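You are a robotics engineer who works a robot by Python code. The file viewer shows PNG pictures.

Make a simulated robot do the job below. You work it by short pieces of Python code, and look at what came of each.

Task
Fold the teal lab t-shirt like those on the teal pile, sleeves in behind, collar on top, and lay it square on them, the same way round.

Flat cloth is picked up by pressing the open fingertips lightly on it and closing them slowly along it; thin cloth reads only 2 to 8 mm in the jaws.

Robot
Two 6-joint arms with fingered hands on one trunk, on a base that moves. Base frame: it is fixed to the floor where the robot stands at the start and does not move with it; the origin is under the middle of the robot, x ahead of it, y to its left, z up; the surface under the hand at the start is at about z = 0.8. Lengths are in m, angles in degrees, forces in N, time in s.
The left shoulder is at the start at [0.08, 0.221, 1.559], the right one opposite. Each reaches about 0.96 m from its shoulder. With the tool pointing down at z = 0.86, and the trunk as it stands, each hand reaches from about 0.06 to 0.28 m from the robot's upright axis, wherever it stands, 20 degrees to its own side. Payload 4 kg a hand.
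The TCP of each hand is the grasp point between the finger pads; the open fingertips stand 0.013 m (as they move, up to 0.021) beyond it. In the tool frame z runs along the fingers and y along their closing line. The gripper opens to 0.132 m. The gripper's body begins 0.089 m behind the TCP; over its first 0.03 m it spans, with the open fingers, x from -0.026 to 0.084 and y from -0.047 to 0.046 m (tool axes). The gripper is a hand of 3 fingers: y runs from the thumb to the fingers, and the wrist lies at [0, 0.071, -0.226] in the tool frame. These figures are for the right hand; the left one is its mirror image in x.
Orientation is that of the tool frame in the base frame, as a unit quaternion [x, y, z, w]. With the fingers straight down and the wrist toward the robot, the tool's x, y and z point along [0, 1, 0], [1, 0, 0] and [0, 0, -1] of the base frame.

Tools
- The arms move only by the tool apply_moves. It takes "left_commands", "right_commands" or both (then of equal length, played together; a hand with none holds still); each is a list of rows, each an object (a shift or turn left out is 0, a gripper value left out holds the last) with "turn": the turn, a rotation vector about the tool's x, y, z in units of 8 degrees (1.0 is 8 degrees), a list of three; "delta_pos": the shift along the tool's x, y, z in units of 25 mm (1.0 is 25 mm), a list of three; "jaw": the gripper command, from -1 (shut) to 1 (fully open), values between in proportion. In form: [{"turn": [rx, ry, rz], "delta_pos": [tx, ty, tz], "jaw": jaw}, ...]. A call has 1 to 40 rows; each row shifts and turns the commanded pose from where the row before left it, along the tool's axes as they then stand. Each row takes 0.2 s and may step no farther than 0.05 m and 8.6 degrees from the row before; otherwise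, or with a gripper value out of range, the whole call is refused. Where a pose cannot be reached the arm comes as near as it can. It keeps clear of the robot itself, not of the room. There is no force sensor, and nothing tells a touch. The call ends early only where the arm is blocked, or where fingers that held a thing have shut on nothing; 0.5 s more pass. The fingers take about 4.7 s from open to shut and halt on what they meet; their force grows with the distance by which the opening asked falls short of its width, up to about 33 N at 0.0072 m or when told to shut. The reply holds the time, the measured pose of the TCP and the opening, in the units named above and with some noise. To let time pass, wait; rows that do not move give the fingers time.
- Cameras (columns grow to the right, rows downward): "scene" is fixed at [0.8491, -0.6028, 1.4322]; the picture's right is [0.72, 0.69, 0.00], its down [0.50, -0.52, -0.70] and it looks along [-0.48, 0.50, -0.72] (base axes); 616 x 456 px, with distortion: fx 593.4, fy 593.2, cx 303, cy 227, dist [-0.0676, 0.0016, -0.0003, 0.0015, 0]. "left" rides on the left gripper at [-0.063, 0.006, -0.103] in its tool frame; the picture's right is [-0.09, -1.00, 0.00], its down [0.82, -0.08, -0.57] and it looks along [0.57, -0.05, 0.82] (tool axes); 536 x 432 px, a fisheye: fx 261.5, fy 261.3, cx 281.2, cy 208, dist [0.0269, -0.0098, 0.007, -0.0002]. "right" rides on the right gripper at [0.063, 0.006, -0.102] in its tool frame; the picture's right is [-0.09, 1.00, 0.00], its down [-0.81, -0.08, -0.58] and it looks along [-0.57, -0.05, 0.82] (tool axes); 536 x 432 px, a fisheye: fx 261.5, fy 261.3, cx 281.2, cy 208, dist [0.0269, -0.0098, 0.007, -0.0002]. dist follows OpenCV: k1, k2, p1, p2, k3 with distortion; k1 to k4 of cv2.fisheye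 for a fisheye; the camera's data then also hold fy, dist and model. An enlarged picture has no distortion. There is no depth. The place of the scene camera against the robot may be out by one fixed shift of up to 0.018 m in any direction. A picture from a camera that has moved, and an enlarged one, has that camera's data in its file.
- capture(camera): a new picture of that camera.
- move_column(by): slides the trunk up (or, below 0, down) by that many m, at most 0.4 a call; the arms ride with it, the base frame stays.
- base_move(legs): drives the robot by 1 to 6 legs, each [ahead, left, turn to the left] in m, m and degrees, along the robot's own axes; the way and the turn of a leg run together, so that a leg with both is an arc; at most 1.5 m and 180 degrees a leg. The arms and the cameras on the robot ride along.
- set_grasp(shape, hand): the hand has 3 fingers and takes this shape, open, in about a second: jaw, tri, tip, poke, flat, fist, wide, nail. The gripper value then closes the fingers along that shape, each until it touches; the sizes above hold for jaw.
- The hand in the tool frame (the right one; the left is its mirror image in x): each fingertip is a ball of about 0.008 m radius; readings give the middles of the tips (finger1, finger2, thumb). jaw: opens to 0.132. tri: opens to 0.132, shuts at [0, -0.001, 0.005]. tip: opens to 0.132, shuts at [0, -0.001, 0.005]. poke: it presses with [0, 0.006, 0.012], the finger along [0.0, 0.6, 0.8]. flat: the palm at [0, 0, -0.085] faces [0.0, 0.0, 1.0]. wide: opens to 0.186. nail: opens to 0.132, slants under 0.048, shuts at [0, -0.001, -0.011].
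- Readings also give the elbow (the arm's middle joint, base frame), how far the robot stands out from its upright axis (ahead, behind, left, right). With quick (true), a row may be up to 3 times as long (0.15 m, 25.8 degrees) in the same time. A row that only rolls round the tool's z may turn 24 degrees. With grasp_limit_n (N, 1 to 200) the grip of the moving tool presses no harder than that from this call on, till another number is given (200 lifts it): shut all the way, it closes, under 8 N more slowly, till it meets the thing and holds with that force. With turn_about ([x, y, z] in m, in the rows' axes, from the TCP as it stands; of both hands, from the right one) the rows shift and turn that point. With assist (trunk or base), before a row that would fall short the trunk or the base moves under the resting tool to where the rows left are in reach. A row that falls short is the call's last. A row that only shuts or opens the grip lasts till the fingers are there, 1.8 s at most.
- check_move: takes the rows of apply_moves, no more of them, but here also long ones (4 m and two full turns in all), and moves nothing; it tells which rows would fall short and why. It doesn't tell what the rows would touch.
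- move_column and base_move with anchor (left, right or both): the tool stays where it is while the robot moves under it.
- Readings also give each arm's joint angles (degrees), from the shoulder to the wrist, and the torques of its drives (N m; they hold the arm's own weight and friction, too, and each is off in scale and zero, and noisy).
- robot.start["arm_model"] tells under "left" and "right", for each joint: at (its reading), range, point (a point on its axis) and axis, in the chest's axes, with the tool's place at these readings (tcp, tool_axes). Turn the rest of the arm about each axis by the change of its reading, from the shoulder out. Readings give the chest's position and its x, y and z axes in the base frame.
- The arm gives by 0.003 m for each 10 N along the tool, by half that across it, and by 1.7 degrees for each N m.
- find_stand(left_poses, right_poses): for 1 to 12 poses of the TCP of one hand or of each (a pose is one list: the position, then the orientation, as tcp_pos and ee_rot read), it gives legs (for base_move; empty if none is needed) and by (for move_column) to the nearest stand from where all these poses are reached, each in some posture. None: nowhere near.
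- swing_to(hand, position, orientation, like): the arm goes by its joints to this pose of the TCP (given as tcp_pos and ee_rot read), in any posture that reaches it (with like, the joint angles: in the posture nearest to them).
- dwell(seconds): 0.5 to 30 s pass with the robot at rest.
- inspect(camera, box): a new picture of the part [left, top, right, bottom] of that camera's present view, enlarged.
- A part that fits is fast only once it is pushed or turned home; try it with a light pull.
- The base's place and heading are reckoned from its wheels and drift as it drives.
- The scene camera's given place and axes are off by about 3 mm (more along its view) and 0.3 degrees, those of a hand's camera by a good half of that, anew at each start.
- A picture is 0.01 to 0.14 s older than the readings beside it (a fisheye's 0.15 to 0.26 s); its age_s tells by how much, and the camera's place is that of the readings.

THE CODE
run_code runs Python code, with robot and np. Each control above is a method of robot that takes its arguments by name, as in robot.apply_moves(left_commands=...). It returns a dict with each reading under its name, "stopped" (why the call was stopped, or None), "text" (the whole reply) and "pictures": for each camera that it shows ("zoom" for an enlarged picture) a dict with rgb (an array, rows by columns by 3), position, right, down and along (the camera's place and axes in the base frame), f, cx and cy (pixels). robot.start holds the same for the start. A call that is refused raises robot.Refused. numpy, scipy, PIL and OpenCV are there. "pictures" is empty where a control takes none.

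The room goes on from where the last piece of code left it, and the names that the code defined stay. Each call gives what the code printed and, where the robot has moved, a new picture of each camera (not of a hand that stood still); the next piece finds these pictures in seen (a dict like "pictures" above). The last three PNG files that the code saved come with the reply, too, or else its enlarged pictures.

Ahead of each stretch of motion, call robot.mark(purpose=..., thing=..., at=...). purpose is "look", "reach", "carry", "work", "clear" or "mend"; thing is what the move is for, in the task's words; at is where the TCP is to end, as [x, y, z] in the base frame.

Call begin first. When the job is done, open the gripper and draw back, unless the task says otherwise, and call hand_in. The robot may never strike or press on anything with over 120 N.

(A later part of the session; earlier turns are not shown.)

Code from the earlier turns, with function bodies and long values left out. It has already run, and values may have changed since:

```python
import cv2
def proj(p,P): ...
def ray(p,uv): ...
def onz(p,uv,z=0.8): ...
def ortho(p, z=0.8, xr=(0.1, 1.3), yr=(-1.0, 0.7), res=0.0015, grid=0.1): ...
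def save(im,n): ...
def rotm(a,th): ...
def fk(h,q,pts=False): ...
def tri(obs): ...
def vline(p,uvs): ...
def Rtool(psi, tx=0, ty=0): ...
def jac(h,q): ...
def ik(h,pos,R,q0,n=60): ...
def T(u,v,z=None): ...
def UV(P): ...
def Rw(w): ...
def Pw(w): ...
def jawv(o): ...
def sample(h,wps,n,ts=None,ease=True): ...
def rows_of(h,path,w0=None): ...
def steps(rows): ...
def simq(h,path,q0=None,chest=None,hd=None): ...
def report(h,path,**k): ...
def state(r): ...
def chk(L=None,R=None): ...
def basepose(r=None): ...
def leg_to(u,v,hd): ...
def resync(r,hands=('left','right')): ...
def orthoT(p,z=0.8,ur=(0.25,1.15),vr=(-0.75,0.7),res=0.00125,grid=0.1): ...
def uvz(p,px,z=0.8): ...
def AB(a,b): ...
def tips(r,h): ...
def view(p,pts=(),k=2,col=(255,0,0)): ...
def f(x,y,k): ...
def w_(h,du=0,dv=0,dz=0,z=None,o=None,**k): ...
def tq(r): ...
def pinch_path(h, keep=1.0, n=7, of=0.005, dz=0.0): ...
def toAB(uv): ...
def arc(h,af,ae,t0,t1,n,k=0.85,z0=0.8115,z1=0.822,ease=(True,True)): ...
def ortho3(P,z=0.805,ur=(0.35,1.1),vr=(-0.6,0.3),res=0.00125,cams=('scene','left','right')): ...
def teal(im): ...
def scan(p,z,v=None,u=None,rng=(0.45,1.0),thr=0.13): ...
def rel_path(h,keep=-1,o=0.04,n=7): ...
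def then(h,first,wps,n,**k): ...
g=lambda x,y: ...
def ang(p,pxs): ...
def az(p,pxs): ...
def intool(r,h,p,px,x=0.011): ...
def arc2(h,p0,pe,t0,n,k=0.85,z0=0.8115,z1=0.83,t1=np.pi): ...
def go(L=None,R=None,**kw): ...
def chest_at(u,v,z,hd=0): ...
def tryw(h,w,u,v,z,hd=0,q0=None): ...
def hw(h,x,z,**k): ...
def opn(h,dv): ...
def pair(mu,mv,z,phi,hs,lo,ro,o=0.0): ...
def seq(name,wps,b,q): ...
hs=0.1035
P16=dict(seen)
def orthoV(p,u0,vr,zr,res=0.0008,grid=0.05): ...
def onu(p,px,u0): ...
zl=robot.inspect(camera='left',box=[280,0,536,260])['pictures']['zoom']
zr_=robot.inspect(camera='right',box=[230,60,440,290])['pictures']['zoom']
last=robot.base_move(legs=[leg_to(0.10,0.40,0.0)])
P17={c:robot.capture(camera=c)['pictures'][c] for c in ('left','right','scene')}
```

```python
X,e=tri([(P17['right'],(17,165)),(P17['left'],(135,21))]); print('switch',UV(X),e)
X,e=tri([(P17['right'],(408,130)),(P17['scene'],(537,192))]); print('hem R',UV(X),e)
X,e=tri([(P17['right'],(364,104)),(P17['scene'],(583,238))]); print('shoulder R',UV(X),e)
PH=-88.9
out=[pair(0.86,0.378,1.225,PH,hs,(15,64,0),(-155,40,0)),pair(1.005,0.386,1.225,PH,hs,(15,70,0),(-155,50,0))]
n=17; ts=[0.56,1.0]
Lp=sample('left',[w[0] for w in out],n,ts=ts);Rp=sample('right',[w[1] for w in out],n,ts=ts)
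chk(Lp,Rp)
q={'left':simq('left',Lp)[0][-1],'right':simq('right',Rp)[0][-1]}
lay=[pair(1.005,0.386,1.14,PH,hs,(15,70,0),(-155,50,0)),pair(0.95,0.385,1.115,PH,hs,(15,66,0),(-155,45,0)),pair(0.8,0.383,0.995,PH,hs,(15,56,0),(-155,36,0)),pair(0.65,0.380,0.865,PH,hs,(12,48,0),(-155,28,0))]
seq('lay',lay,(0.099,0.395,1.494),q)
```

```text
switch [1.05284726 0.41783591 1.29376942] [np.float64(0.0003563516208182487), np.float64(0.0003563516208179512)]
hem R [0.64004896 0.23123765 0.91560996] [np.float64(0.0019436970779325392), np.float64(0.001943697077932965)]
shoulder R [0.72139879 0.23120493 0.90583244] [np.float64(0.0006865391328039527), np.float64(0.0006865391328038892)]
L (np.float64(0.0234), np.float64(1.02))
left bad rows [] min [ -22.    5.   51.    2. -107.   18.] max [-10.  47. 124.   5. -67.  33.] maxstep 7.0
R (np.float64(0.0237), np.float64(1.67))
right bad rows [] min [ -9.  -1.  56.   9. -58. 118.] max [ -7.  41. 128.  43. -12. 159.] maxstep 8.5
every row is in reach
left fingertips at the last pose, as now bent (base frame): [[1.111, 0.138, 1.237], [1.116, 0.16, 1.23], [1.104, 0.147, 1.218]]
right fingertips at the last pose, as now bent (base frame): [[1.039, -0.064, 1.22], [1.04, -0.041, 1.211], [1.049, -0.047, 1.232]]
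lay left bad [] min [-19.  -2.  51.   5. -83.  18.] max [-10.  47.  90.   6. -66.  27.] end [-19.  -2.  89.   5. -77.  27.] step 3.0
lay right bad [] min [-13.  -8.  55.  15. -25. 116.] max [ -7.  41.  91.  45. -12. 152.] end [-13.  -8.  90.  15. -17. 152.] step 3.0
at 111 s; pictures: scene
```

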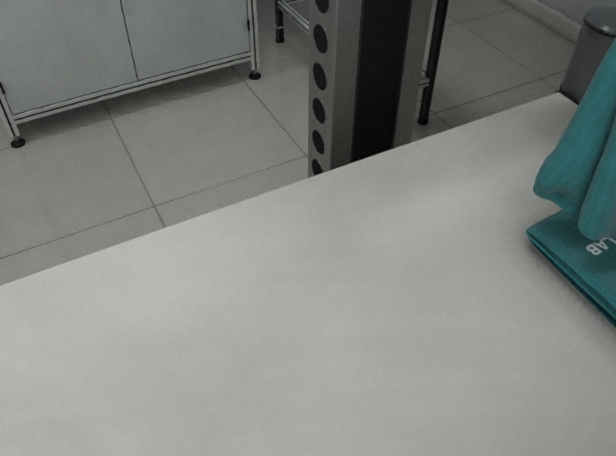

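```python
out=[pair(0.86,0.378,1.218,PH,hs,(15,64,0),(-155,37,0)),pair(1.002,0.386,1.21,PH,hs,(15,70,0),(-155,43,0))]
n=18; ts=[0.56,1.0]
Lp=sample('left',[w[0] for w in out],n,ts=ts);Rp=sample('right',[w[1] for w in out],n,ts=ts)
chk(Lp,Rp)
if robot.check_move(left_commands=rows_of('left',Lp),right_commands=rows_of('right',Rp))['text'].startswith('every'):
    r=go(Lp,Rp)
    if not r['stopped']:
        last=robot.move_column(by=-0.06); resync(last); state(last)
        P18={c:robot.capture(camera=c)['pictures'][c] for c in ('left','right','scene')}
        a=robot.inspect(camera='left',box=[300,0,536,300])['pictures']['zoom']
        b=robot.inspect(camera='right',box=[260,40,500,340])['pictures']['zoom']
        save(np.hstack([a['rgb'],b['rgb']]),'a.png')
```

```text
L (np.float64(0.0221), np.float64(0.96))
left bad rows [] min [ -22.    5.   50.    2. -106.   18.] max [-10.  46. 124.   5. -65.  33.] maxstep 6.7
R (np.float64(0.0223), np.float64(0.94))
right bad rows [] min [ -9.  -1.  53.   9. -58. 133.] max [ -7.  43. 128.  29. -18. 159.] maxstep 6.6
every row is in reach
left fingertips at the last pose, as now bent (base frame): [[1.108, 0.138, 1.222], [1.113, 0.161, 1.215], [1.101, 0.148, 1.203]]
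right fingertips at the last pose, as now bent (base frame): [[1.035, -0.062, 1.205], [1.035, -0.04, 1.197], [1.047, -0.046, 1.216]]
left uvz [1.0001 0.4914 1.2098] err [ 0.      0.0019 -0.0002] rot 0.3 grip 0.0148 q [-9.9, 44.7, 0.0, 54.2, 4.8, -66.6, 18.3]
right uvz [1.003  0.2851 1.2112] err [-0.001   0.0026  0.0012] rot 0.3 grip 0.0152 q [-7.2, 41.4, 0.0, 57.0, 26.0, -19.7, 136.6]
t 116.0 stopped None chest [0.228, 0.3421, 1.5789] base [0.2194, 0.3438, -18.5]
left uvz [0.9995 0.4912 1.1507] err [0. 0. 0.] rot 0.0 grip 0.0148 q [-10.0, 44.6, 0.0, 54.5, 4.8, -66.9, 18.3]
right uvz [1.0032 0.2845 1.152 ] err [0. 0. 0.] rot 0.0 grip 0.0152 q [-7.2, 41.5, 0.0, 57.1, 26.0, -19.8, 136.6]
t 117.4 stopped None chest [0.228, 0.3421, 1.5189] base [0.2194, 0.3438, -18.5]
at 118 s; pictures: scene, right, left, a.png
```

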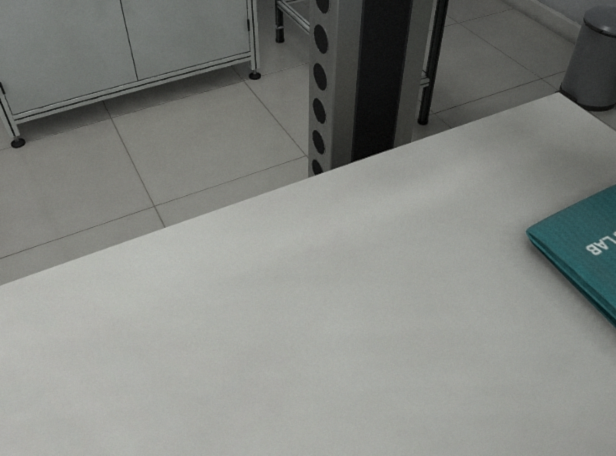

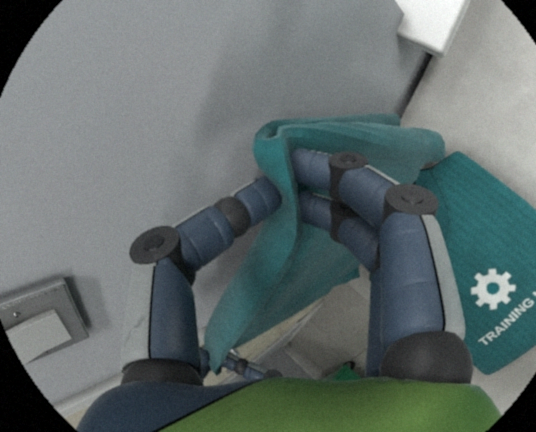

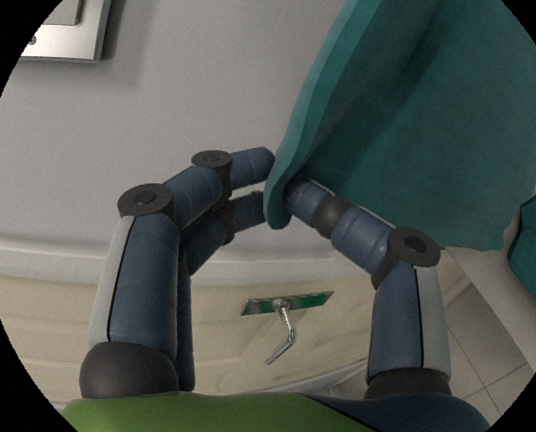

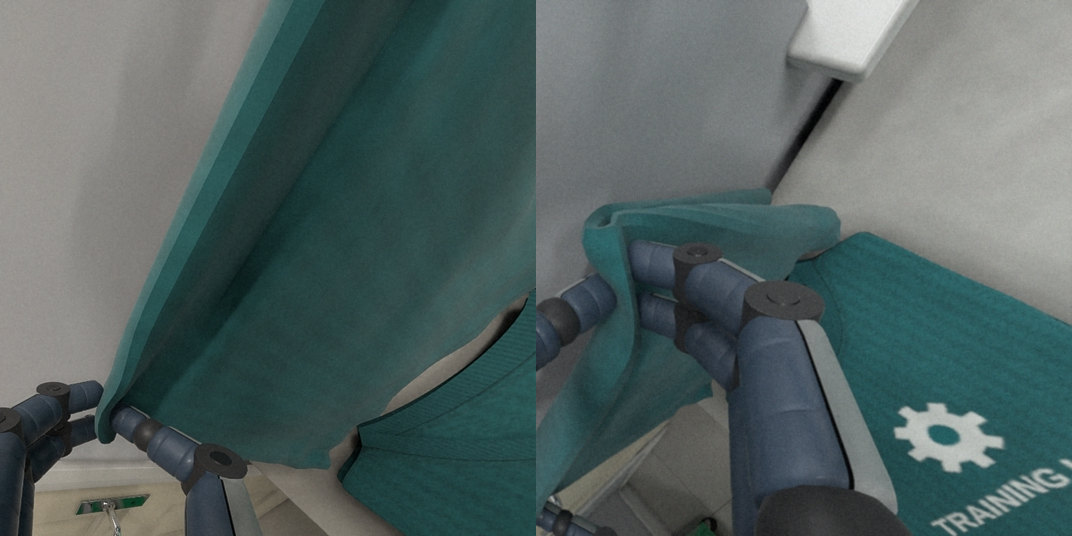

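```python
lay=[pair(0.95,0.3865,1.124,PH,hs,(15,66,0),(-155,41,0)),pair(0.84,0.385,1.024,PH,hs,(15,59,0),(-155,37,0))]
n=12; ts=[0.28,1.0]
Lp=sample('left',[w[0] for w in lay],n,ts=ts);Rp=sample('right',[w[1] for w in lay],n,ts=ts)
chk(Lp,Rp)
if robot.check_move(left_commands=rows_of('left',Lp),right_commands=rows_of('right',Rp))['text'].startswith('every'):
    r=go(Lp,Rp)
    P19={c:robot.capture(camera=c)['pictures'][c] for c in ('left','right','scene')}
    save(orthoT(P19['right'],0.85,(0.55,1.1),(0.1,0.65),0.0008,0.05),'c.png')
```

```text
L (np.float64(0.022), np.float64(1.45))
left bad rows [] min [-13.  21.  53.   5. -79.  18.] max [-10.  45.  79.   5. -67.  22.] maxstep 4.7
R (np.float64(0.0219), np.float64(0.72))
right bad rows [] min [ -9.  15.  56.  18. -25. 136.] max [ -7.  42.  81.  27. -20. 146.] maxstep 4.8
every row is in reach
left fingertips at the last pose, as now bent (base frame): [[0.957, 0.187, 1.033], [0.96, 0.21, 1.027], [0.946, 0.198, 1.017]]
right fingertips at the last pose, as now bent (base frame): [[0.882, -0.013, 1.017], [0.881, 0.01, 1.01], [0.894, 0.002, 1.028]]
left uvz [0.8379 0.4896 1.0237] err [-0.0002  0.0011 -0.0003] rot 0.3 grip 0.0144 q [-12.6, 19.9, 0.0, 79.8, 5.2, -77.9, 22.2]
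right uvz [0.8422 0.2824 1.022 ] err [ 0.0002  0.0009 -0.002 ] rot 0.4 grip 0.0152 q [-9.1, 14.7, 0.0, 81.4, 18.4, -21.9, 145.7]
t 121.9 stopped None chest [0.226, 0.3427, 1.5189] base [0.2194, 0.3438, -18.5]
at 122 s; pictures: scene, right, left, c.png
```

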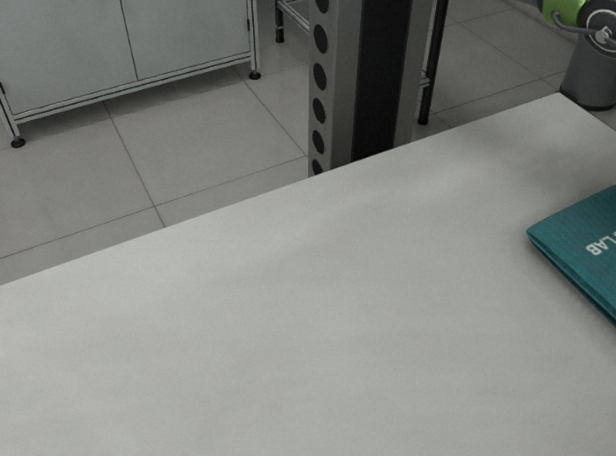

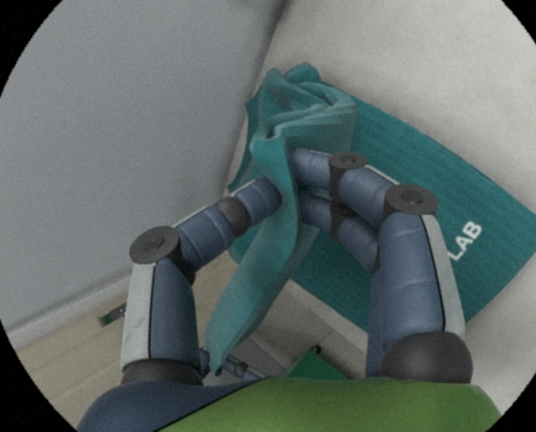

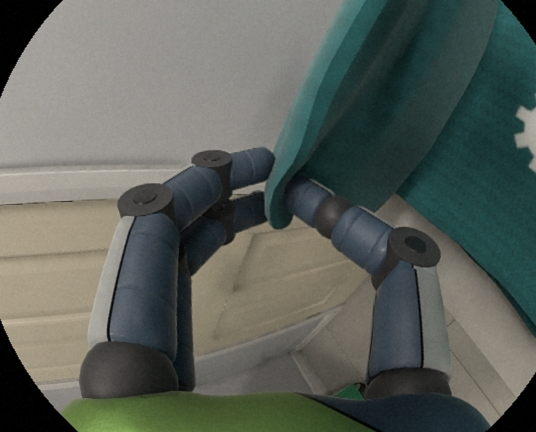

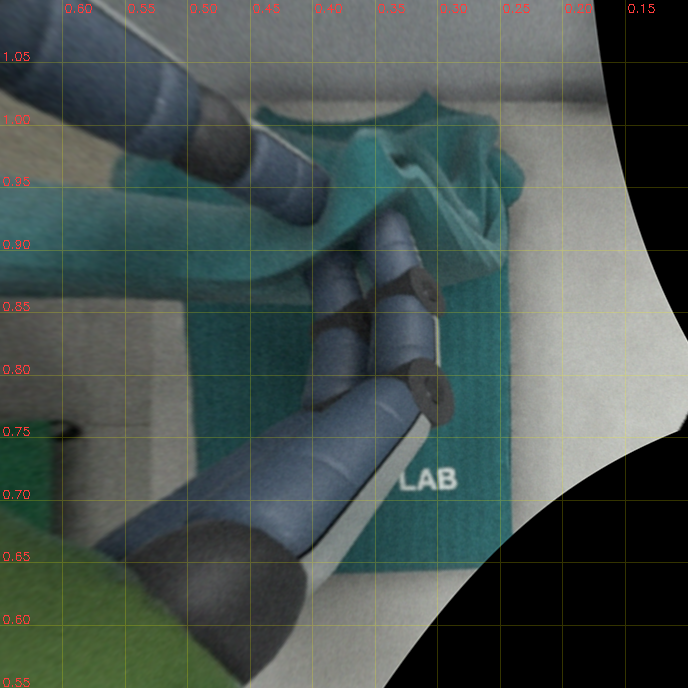

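```python
a=robot.inspect(camera='right',box=[235,45,375,165])['pictures']['zoom']
b=robot.inspect(camera='right',box=[205,150,345,300])['pictures']['zoom']
c=robot.inspect(camera='left',box=[290,60,500,260])['pictures']['zoom']
save(np.hstack([a['rgb'],b['rgb'],c['rgb']]),'a.png')
```

```text
at 125 s; pictures: a.png
```

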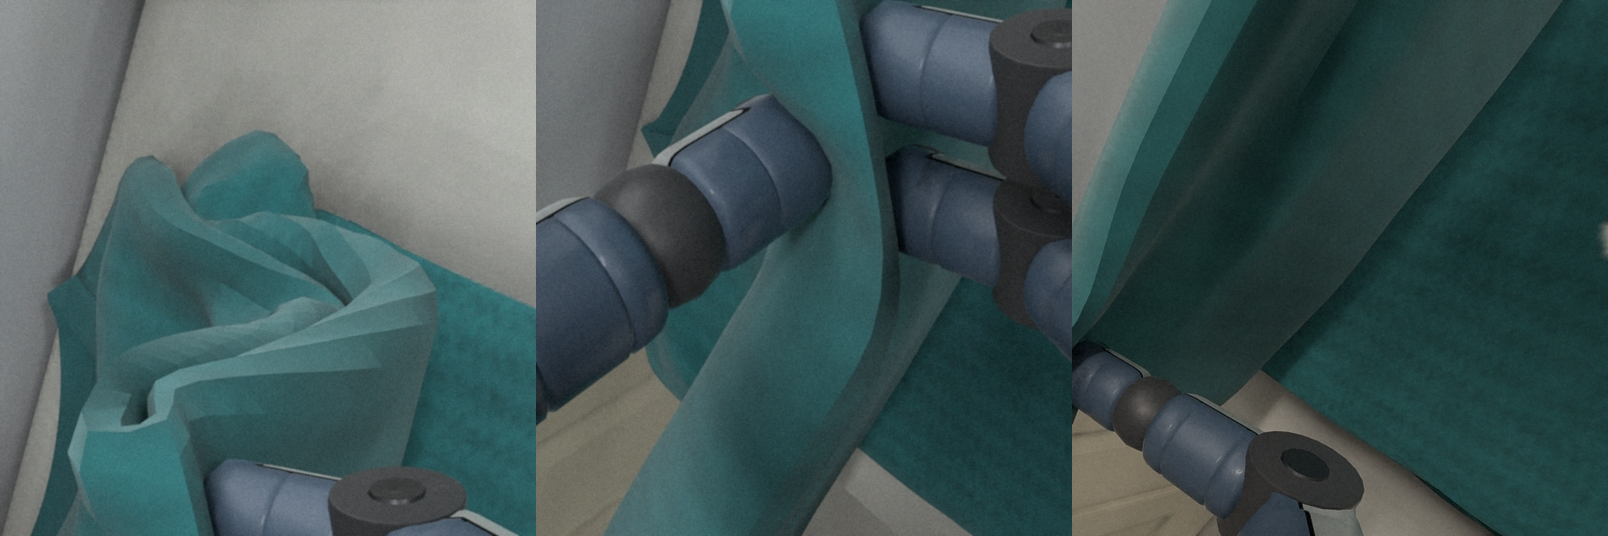

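```python
lay=[pair(0.74,0.383,0.933,PH,hs,(14,53,0),(-155,32,0)),pair(0.662,0.3815,0.874,PH,hs,(12,48,0),(-155,28,0))]
n=12; ts=[0.58,1.0]
Lp=sample('left',[w[0] for w in lay],n,ts=ts);Rp=sample('right',[w[1] for w in lay],n,ts=ts)
chk(Lp,Rp)
if robot.check_move(left_commands=rows_of('left',Lp),right_commands=rows_of('right',Rp))['text'].startswith('every'):
    r=go(Lp,Rp)
    P20={c:robot.capture(camera=c)['pictures'][c] for c in ('left','right','scene')}
    save(np.hstack([orthoT(P20['left'],0.85,(0.55,1.1),(0.1,0.65),0.0009,0.05),orthoT(P20['right'],0.85,(0.55,1.1),(0.1,0.65),0.0009,0.05)]),'c.png')
    z_=robot.inspect(camera='scene',box=[476,150,616,330])['pictures']['zoom']; save(z_['rgb'],'d.png')
```

```text
L (np.float64(0.0246), np.float64(1.34))
left bad rows [] min [-18.   0.  79.   5. -78.  22.] max [-13.  20.  84.   5. -74.  26.] maxstep 2.3
R (np.float64(0.0246), np.float64(1.0))
right bad rows [] min [-12.  -6.  81.  18. -22. 145.] max [ -9.  15.  85.  19. -14. 148.] maxstep 2.4
every row is in reach
left fingertips at the last pose, as now bent (base frame): [[0.788, 0.24, 0.881], [0.792, 0.263, 0.876], [0.775, 0.252, 0.867]]
right fingertips at the last pose, as now bent (base frame): [[0.711, 0.041, 0.867], [0.709, 0.064, 0.861], [0.726, 0.056, 0.876]]
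left uvz [0.6602 0.487  0.8731] err [ 0.0002  0.002  -0.0009] rot 0.3 grip 0.0144 q [-18.3, -0.1, 0.0, 85.0, 4.5, -74.4, 26.0]
right uvz [0.6645 0.2797 0.8726] err [ 0.0005  0.0017 -0.0014] rot 0.5 grip 0.0152 q [-12.9, -6.3, 0.0, 85.6, 17.5, -13.2, 148.8]
t 128.4 stopped None chest [0.2243, 0.3433, 1.5189] base [0.2194, 0.3438, -18.5]
at 129 s; pictures: scene, right, left, c.png, d.png
```

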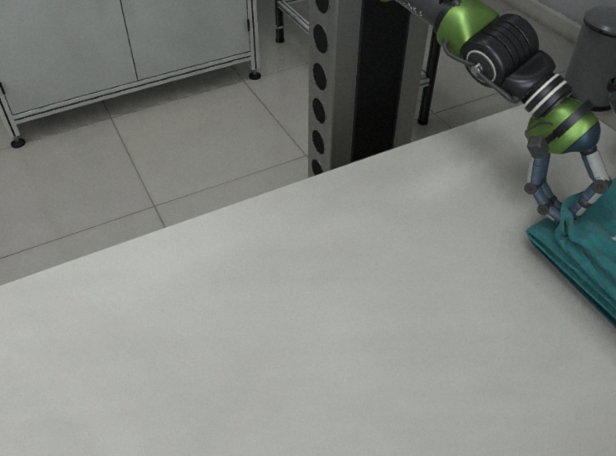

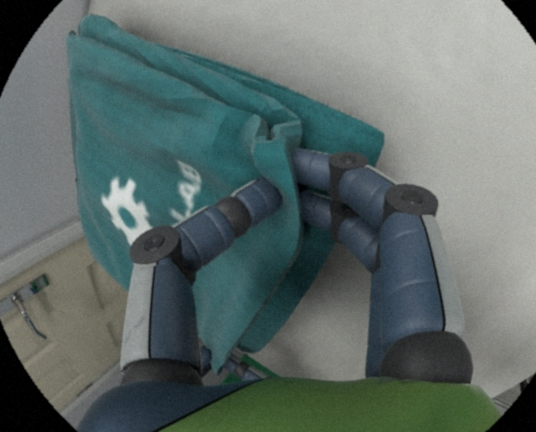

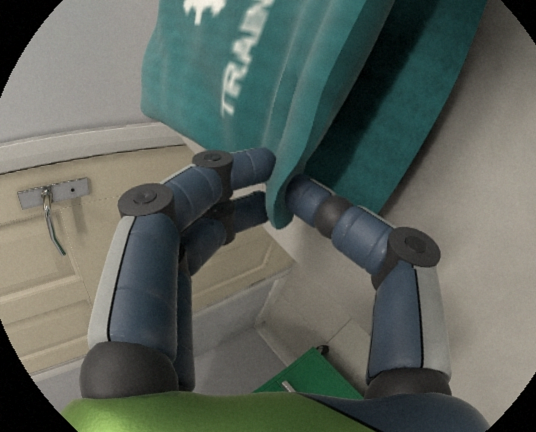

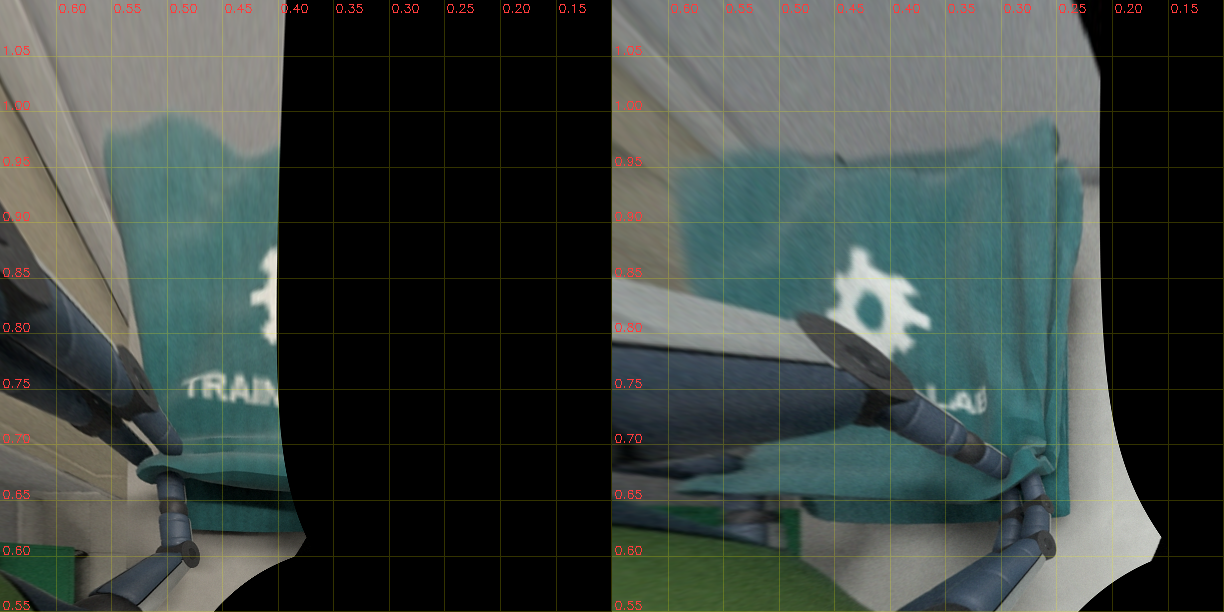

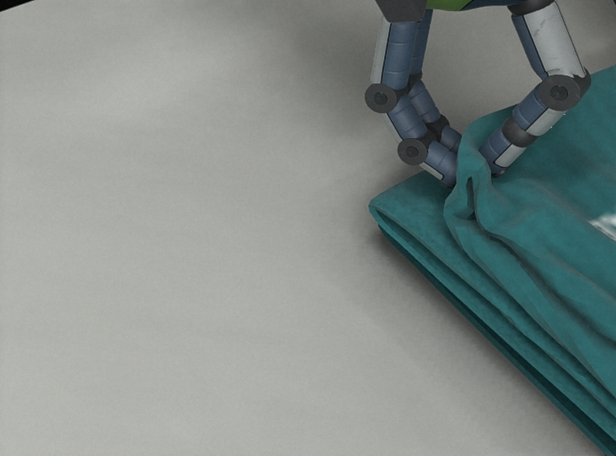

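```python
R20=P20['right'];L20=P20['left']
for z in (0.828,0.835): print(z,'R',uvz(R20,[(384,134),(378,160),(330,258),(262,346),(300,92)],z).tolist(),'L',uvz(L20,[(376,220),(430,135),(487,5)],z).tolist())
X,e=tri([(R20,(383,134)),(z_,(370,205))]); print('pile corner',UV(X),e)
X,e=tri([(R20,(124,208)),(L20,(205,-2))]); print('gear',UV(X),e)
X,e=tri([(R20,(70,33)),(P19['right'],(272,69))]); print('R shoulder?',UV(X),e)
for z in (0.845,0.855,0.865): print(z,uvz(R20,[(70,33),(70,118),(90,16),(124,208)],z).tolist(),uvz(L20,[(143,110)],z).tolist())
a=robot.inspect(camera='right',box=[50,0,250,200])['pictures']['zoom']
b=robot.inspect(camera='left',box=[120,0,300,180])['pictures']['zoom']
save(np.hstack([a['rgb'],b['rgb']]),'a.png')
```

```text
0.828 R [[0.6379, 0.242], [0.634, 0.2565], [0.6276, 0.3316], [0.6312, 0.4861], [0.6912, 0.2421]] L [[0.6278, 0.4917], [0.6254, 0.4381], [0.6256, 0.369]]
0.835 R [[0.6378, 0.241], [0.6341, 0.2547], [0.628, 0.3262], [0.6314, 0.4733], [0.6885, 0.2411]] L [[0.6261, 0.4881], [0.6238, 0.4375], [0.6241, 0.3721]]
pile corner [0.63794347 0.24086084 0.83592909] [np.float64(0.0003600577786872872), np.float64(0.00036005777868714)]
gear [0.81770187 0.40110962 0.85426215] [np.float64(8.400354651092277e-05), np.float64(8.400354651060628e-05)]
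R shoulder? [1.00949499 0.25449382 0.83967728] [np.float64(0.000572675031940522), np.float64(0.0005726750319405508)]
0.845 [[0.9945, 0.2526], [0.9771, 0.3607], [0.937, 0.2291], [0.8318, 0.4151]] [[0.9784, 0.5584]]
0.855 [[0.9663, 0.25], [0.9503, 0.3497], [0.9134, 0.2284], [0.8164, 0.3999]] [[0.9437, 0.5464]]
0.865 [[0.9382, 0.2475], [0.9236, 0.3387], [0.8897, 0.2277], [0.801, 0.3846]] [[0.9091, 0.5344]]
at 132 s; pictures: a.png
```

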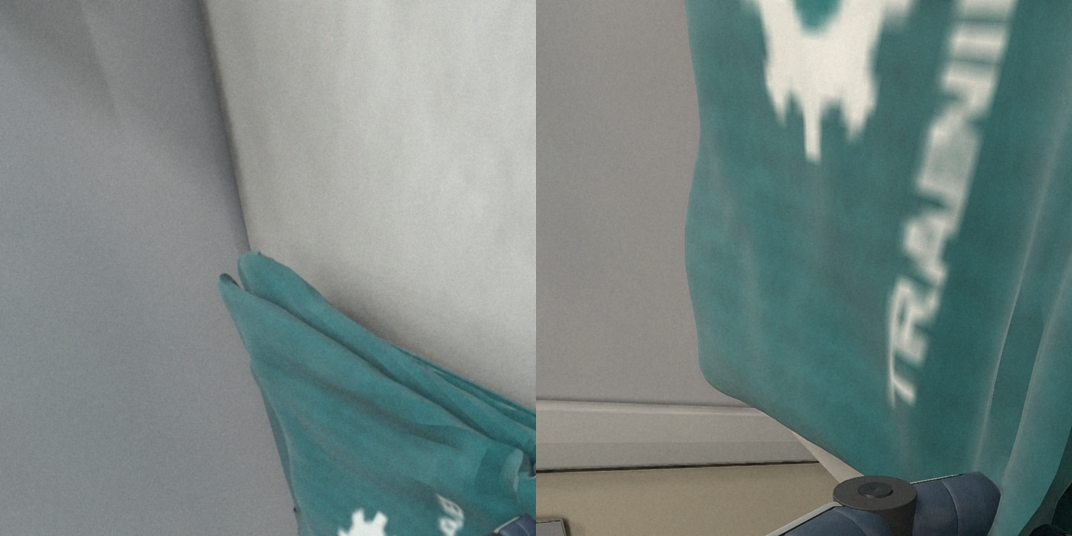

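```python
e=pair(0.642,0.3775,0.862,PH,hs,(12,48,0),(-155,28,0))
Lp=sample('left',[e[0]],5);Rp=sample('right',[e[1]],5)
r=go(Lp,Rp)
if not r['stopped']:
    def rl(h):
        return np.array([w_(h,du=d,dz=z_,o=o_) for d,z_,o_ in ((0,0,0.020),(-0.002,0.001,0.026),(-0.005,0.002,0.032),(-0.008,0.003,0.038),(-0.013,0.004,0.044),(-0.02,0.006,0.05))])
    n=14; ts=[0.2,0.55,1.0]
    Lp=then('left',rl('left'),[w_('left',du=-0.045,dz=0.02,o=0.06),w_('left',du=-0.05,dz=0.12,o=0.085,lu=48),w_('left',du=-0.02,dv=0.02,dz=0.22,o=0.12,lu=50)],n,ts=ts)
    Rp=then('right',rl('right'),[w_('right',du=-0.045,dz=0.02,o=0.06),w_('right',du=-0.04,dz=0.13,o=0.085,lu=24),w_('right',du=0.02,dv=-0.02,dz=0.26,o=0.12,lu=22)],n,ts=ts)
    chk(Lp,Rp)
    robot.mark(purpose='clear',thing='folded teal lab t-shirt on the pile',at=Pw(Rp[-1]).tolist())
    if robot.check_move(left_commands=rows_of('left',Lp),right_commands=rows_of('right',Rp))['text'].startswith('every'):
        r=go(Lp,Rp)
        P21={c:robot.capture(camera=c)['pictures'][c] for c in ('left','right','scene')}
        save(np.hstack([orthoT(P21['left'],0.85,(0.55,1.1),(0.1,0.65),0.0009,0.05),orthoT(P21['right'],0.85,(0.55,1.1),(0.1,0.65),0.0009,0.05)]),'c.png')
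        z_=robot.inspect(camera='scene',box=[476,150,616,330])['pictures']['zoom']; save(z_['rgb'],'d.png')
```

```text
left uvz [0.6413 0.4835 0.8614] err [ 0.0013  0.0025 -0.0006] rot 0.3 grip 0.0144 q [-19.8, -2.3, 0.0, 85.4, 4.2, -72.4, 27.4]
right uvz [0.6448 0.2764 0.8607] err [ 0.0008  0.0024 -0.0013] rot 0.4 grip 0.0152 q [-13.1, -8.7, 0.0, 85.8, 20.0, -11.0, 146.3]
t 135.3 stopped None chest [0.2242, 0.3434, 1.519] base [0.2194, 0.3438, -18.5]
L (np.float64(0.0291), np.float64(0.52))
left bad rows [] min [ -23.  -10.   85.    4. -107.   28.] max [-18.  -2. 123.   4. -72.  32.] maxstep 5.2
R (np.float64(0.0327), np.float64(1.32))
right bad rows [] min [-14. -16.  86.   6. -65. 144.] max [ -8.   0. 124.  22. -12. 162.] maxstep 7.3
every row is in reach
left fingertips at the last pose, as now bent (base frame): [[0.755, 0.268, 1.089], [0.759, 0.291, 1.085], [0.742, 0.28, 1.074]]
right fingertips at the last pose, as now bent (base frame): [[0.703, 0.018, 1.115], [0.7, 0.042, 1.11], [0.717, 0.033, 1.123]]
left uvz [0.6205 0.5033 1.0813] err [ 0.0005  0.0023 -0.0007] rot 0.3 grip 0.1199 q [-17.8, -4.3, 0.0, 124.3, 4.5, -107.3, 27.8]
right uvz [0.6638 0.2554 1.1201] err [-0.0002  0.0014 -0.0019] rot 0.1 grip 0.1191 q [-8.2, -0.4, 0.0, 124.7, 9.6, -64.3, 160.5]
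t 141.0 stopped None chest [0.2241, 0.3434, 1.519] base [0.2194, 0.3438, -18.5]
at 141 s; pictures: scene, right, left, c.png, d.png
```

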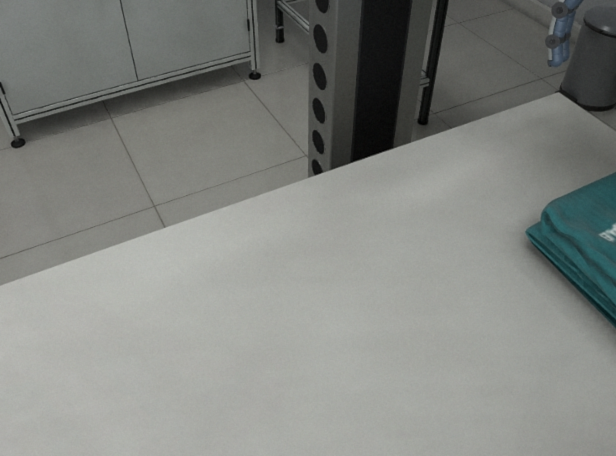

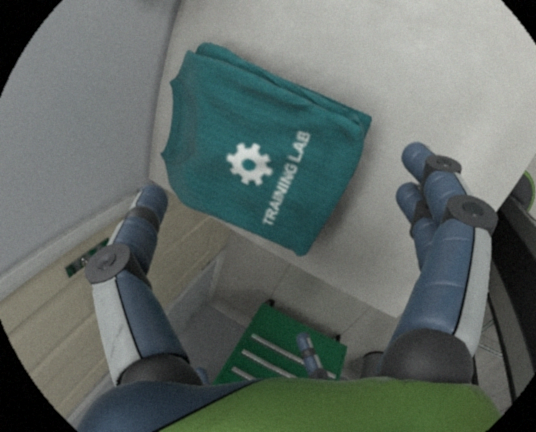

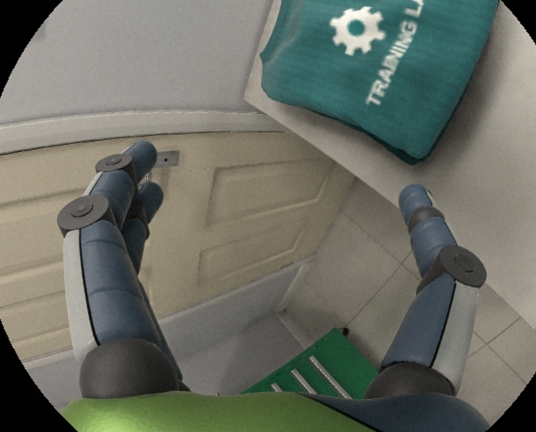

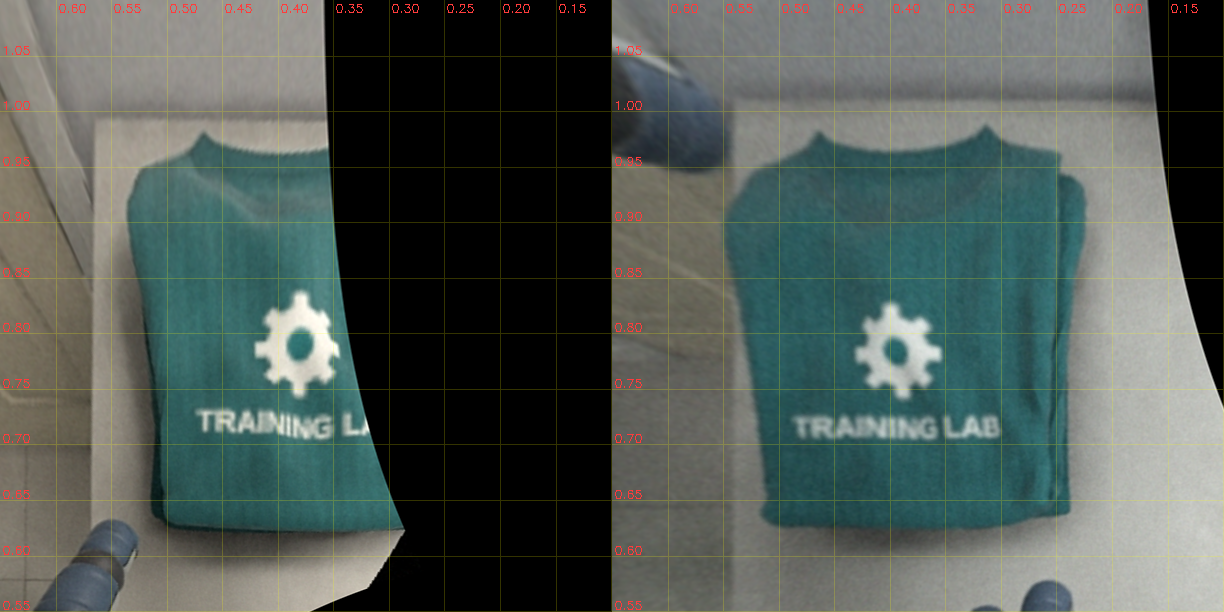

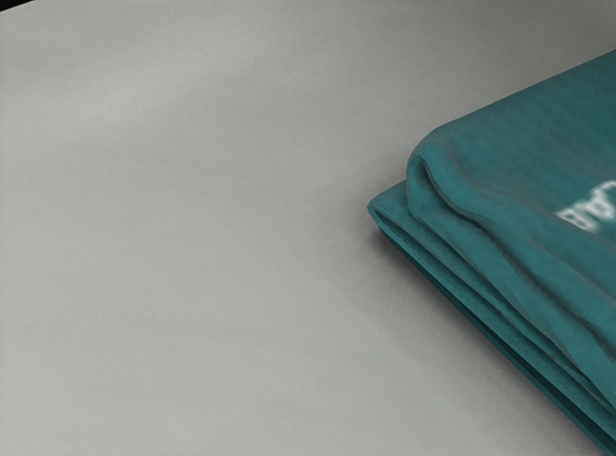

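```python
a=robot.inspect(camera='right',box=[150,30,385,265])['pictures']['zoom']
b=robot.inspect(camera='left',box=[240,0,470,180])['pictures']['zoom']
ZR,ZL=a,b
save(np.hstack([cv2.resize(a['rgb'],None,fx=1.5,fy=1.5,interpolation=cv2.INTER_CUBIC),cv2.resize(b['rgb'],None,fx=1.5,fy=1.5,interpolation=cv2.INTER_CUBIC)]),'a.png')
c=robot.inspect(camera='right',box=[170,30,270,130])['pictures']['zoom']
d=robot.inspect(camera='left',box=[245,20,345,140])['pictures']['zoom']
save(np.hstack([c['rgb'],d['rgb']]),'b.png')
R21=P21['right'];L21=P21['left']
for nm,pr,pl in (('gear',(249,164),(357,31)),('collar L',(162,154),(262,55)),('T',(265,221),(368,100)),('shoulder L',(180,200),(268,96))):
    X,e=tri([(R21,pr),(L21,pl)]); print(nm,UV(X).round(3),np.round(e,4))
X,e=tri([(R21,(205,44)),(R20,(90,16))]); print('hem lobe',UV(X).round(3),np.round(e,4))
save(np.hstack([orthoT(b,0.852,(0.58,1.03),(0.18,0.6),0.0007,0.05),orthoT(a,0.852,(0.58,1.03),(0.18,0.6),0.0007,0.05)]),'c.png')
```

```text
gear [0.778 0.387 0.861] [0.0007 0.0007]
collar L [0.981 0.468 0.843] [0.0004 0.0004]
T [0.717 0.467 0.87 ] [0.0007 0.0007]
shoulder L [0.898 0.529 0.868] [0.0003 0.0003]
hem lobe [0.929 0.229 0.849] [0. 0.]
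at 141 s; pictures: a.png, b.png, c.png
```

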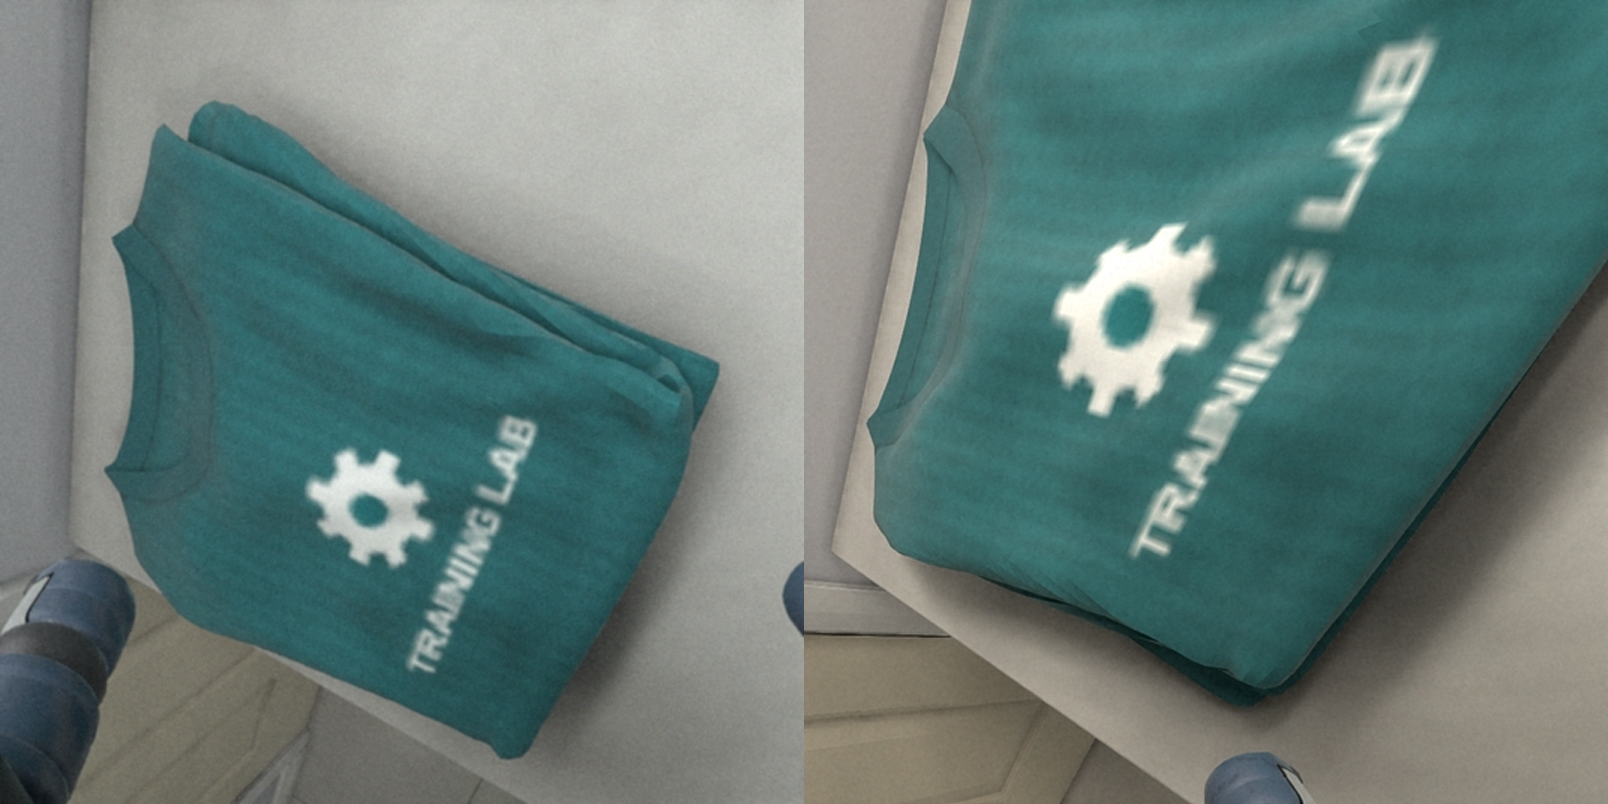

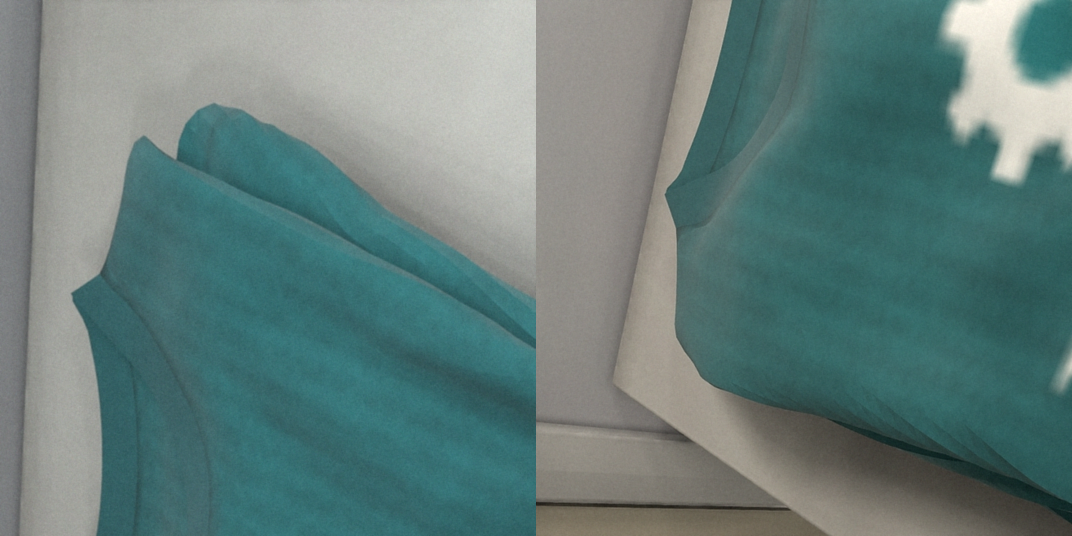

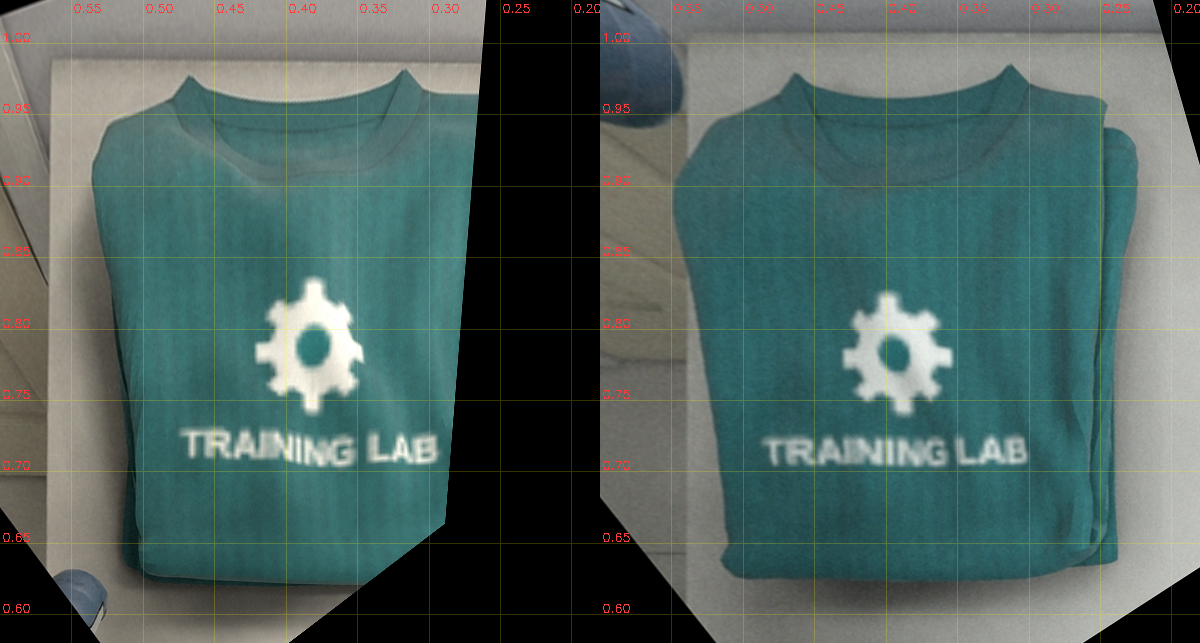

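```python
robot.mark(purpose='work',thing='folded teal lab t-shirt: square up the hem corner on the pile',at=T(0.905,0.233,0.853).tolist())
ok=tryw('right',[0.905,0.195,0.853,-160,20,0,0],0.099,0.395,1.379); print(ok)
if ok[0]:
    last=robot.move_column(by=-0.14); resync(last); state(last)
    n=20
    Rp=sample('right',[w_('right',u=0.80,v=0.205,z=0.945,psi=-158,lu=21,lv=0,o=0.06),w_('right',u=0.895,v=0.19,z=0.885,psi=-160,lu=20,lv=0,o=0.024),w_('right',u=0.905,v=0.197,z=0.854,psi=-160,lu=20,lv=0,o=0.02)],n,ts=[0.45,0.8,1.0])
    chk(None,Rp)
    if robot.check_move(right_commands=rows_of('right',Rp))['text'].startswith('every'):
        r=go(None,Rp); print(UV(tips(last,'right')).round(4))
        a=robot.inspect(camera='right',box=[170,80,400,330])['pictures']['zoom']
```

```text
(True, [1.0, 35.0, 52.0, 26.0, -32.0, 142.0])
left uvz [0.6201 0.5034 0.9419] err [0. 0. 0.] rot 0.0 grip 0.1199 q [-17.8, -4.3, 0.0, 124.3, 4.5, -107.4, 27.7]
right uvz [0.6635 0.2558 0.981 ] err [0. 0. 0.] rot 0.0 grip 0.1191 q [-8.3, -0.3, 0.0, 124.8, 9.5, -64.4, 160.5]
t 143.3 stopped None chest [0.2238, 0.3435, 1.379] base [0.2194, 0.3438, -18.5]
R (np.float64(0.0218), np.float64(0.48))
right bad rows [] min [ -8.   1.  53.  10. -64. 142.] max [  1.  35. 123.  25. -32. 160.] maxstep 6.2
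every row is in reach
right fingertips at the last pose, as now bent (base frame): [[0.858, -0.116, 0.828], [0.857, -0.092, 0.825], [0.987, -0.098, 0.871]]
left uvz [0.6202 0.5033 0.9411] err [ 0.     -0.0001 -0.0008] rot 0.1 grip 0.1199 q [-17.9, -4.5, 0.0, 124.4, 4.4, -107.3, 27.8]
right uvz [0.9049 0.196  0.8526] err [-0.0001 -0.001  -0.0014] rot 0.2 grip 0.02 q [0.5, 33.8, 0.0, 55.1, 24.0, -32.9, 143.8]
t 147.8 stopped None chest [0.2251, 0.3429, 1.3789] base [0.2194, 0.3438, -18.5]
[[0.8945 0.1791 0.8441]
 [0.8868 0.2014 0.841 ]
 [0.9231 0.2016 0.8546]]
at 148 s; pictures: scene, right, left, 218_zoom.png
```

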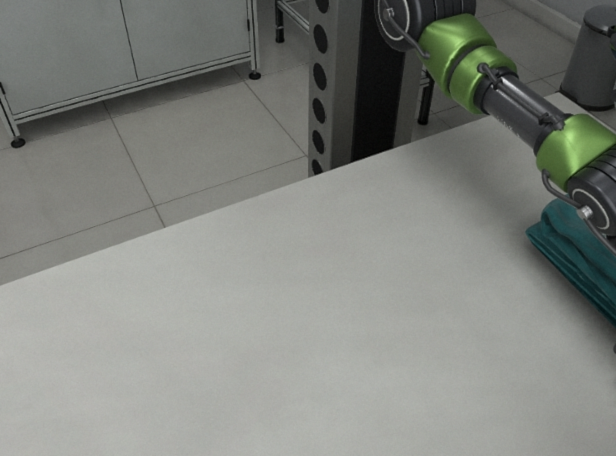

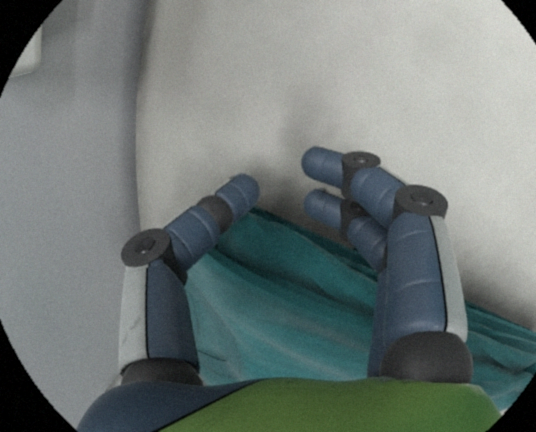

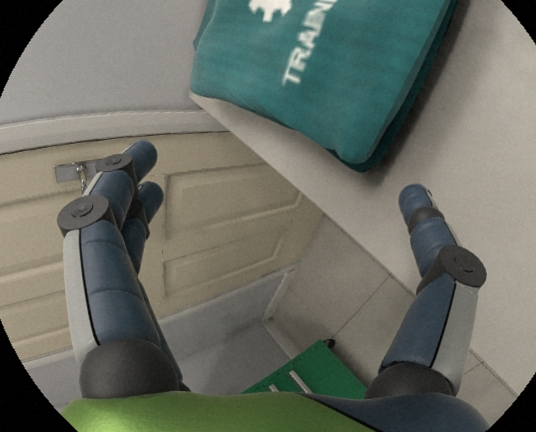

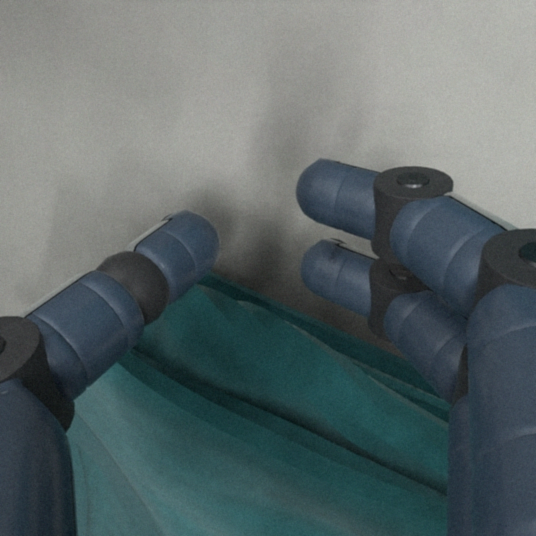

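```python
def onv(p,px,v0):
    D=UV(ray(p,px)); o=UV(p['position']); return (o+D*((v0-o[1])/D[:,1])[:,None]).round(3)
print(UV(a['position']))
print('lobe',onv(a,[(205,286),(250,303),(290,325),(330,350)],0.228).tolist())
print('pile foot',uvz(a,[(220,280),(330,325),(400,362)],0.803).tolist())
print('top layer edge',onv(a,[(135,355),(250,420),(380,490)],0.248).tolist())
```

```text
[0.88509492 0.13533854 0.9545    ]
lobe [[0.921, 0.228, 0.835], [0.906, 0.228, 0.834], [0.892, 0.228, 0.836], [0.878, 0.228, 0.839]]
pile foot [[0.9259, 0.2473], [0.8793, 0.2462], [0.8499, 0.2491]]
top layer edge [[0.932, 0.248, 0.856], [0.891, 0.248, 0.859], [0.851, 0.248, 0.862]]
at 148 s; pictures: none, as the robot has not moved
```

```python
n=11
Rp=sample('right',[w_('right',u=0.903,v=0.209,z=0.849,lu=13),w_('right',u=0.903,v=0.2355,z=0.8505,lu=13)],n,ts=[0.35,1.0])
chk(None,Rp)
if robot.check_move(right_commands=rows_of('right',Rp))['text'].startswith('every'):
    r=go(None,Rp); print(UV(tips(last,'right')).round(4))
    a=robot.inspect(camera='right',box=[170,80,400,330])['pictures']['zoom']
    Rp=sample('right',[w_('right',v=0.205,z=0.855),w_('right',u=0.87,v=0.19,z=0.93,lu=16,o=0.05),w_('right',u=0.76,v=0.235,z=1.04,lu=15,o=0.132)],20,ts=[0.15,0.45,1.0])
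    chk(None,Rp)
    robot.mark(purpose='clear',thing='folded teal lab t-shirt on the pile',at=Pw(Rp[-1]).tolist())
    if not r['stopped'] and robot.check_move(right_commands=rows_of('right',Rp))['text'].startswith('every'):
        r=go(None,Rp)
        b=robot.inspect(camera='right',box=[120,0,460,340])['pictures']['zoom']
        save(np.hstack([a['rgb'],b['rgb']]),'a.png')
        save(np.hstack([orthoT(ZR,0.85,(0.58,1.03),(0.18,0.6),0.0007,0.05),orthoT(b,0.85,(0.58,1.03),(0.18,0.6),0.0007,0.05)]),'c.png')
```

```text
R (np.float64(0.0049), np.float64(2.75))
right bad rows [] min [ -3.  35.  46.  18. -36. 143.] max [  0.  40.  53.  25. -33. 152.] maxstep 2.9
every row is in reach
right fingertips at the last pose, as now bent (base frame): [[0.914, -0.076, 0.841], [0.914, -0.053, 0.839], [0.95, -0.063, 0.849]]
left uvz [0.6202 0.5031 0.9411] err [ 0.0001 -0.0003 -0.0008] rot 0.1 grip 0.1199 q [-17.9, -4.5, 0.0, 124.5, 4.4, -107.3, 27.8]
right uvz [0.9026 0.2338 0.8489] err [-0.0004 -0.0017 -0.0016] rot 0.3 grip 0.02 q [-3.1, 38.8, 0.0, 48.5, 16.9, -36.8, 153.0]
t 150.4 stopped None chest [0.2252, 0.3427, 1.379] base [0.2194, 0.3437, -18.5]
[[0.8912 0.2169 0.8417]
 [0.8832 0.2392 0.8396]
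 [0.9209 0.2394 0.8487]]
R (np.float64(0.0199), np.float64(0.85))
right bad rows [] min [ -4.  22.  46.  10. -77. 148.] max [  1.  40. 109.  21. -36. 165.] maxstep 6.4
every row is in reach
right fingertips at the last pose, as now bent (base frame): [[0.779, -0.031, 1.031], [0.779, -0.008, 1.029], [0.815, -0.018, 1.04]]
left uvz [0.6202 0.5033 0.9411] err [ 0.0001 -0.0001 -0.0008] rot 0.1 grip 0.1199 q [-17.8, -4.4, 0.0, 124.3, 4.5, -107.3, 27.8]
right uvz [0.7597 0.2348 1.0392] err [-0.0003 -0.0002 -0.0008] rot 0.3 grip 0.1321 q [-4.4, 21.4, 0.0, 109.9, 9.1, -77.6, 165.2]
t 155.4 stopped None chest [0.2246, 0.3432, 1.3789] base [0.2194, 0.3438, -18.5]
at 155 s; pictures: scene, right, a.png, c.png
```

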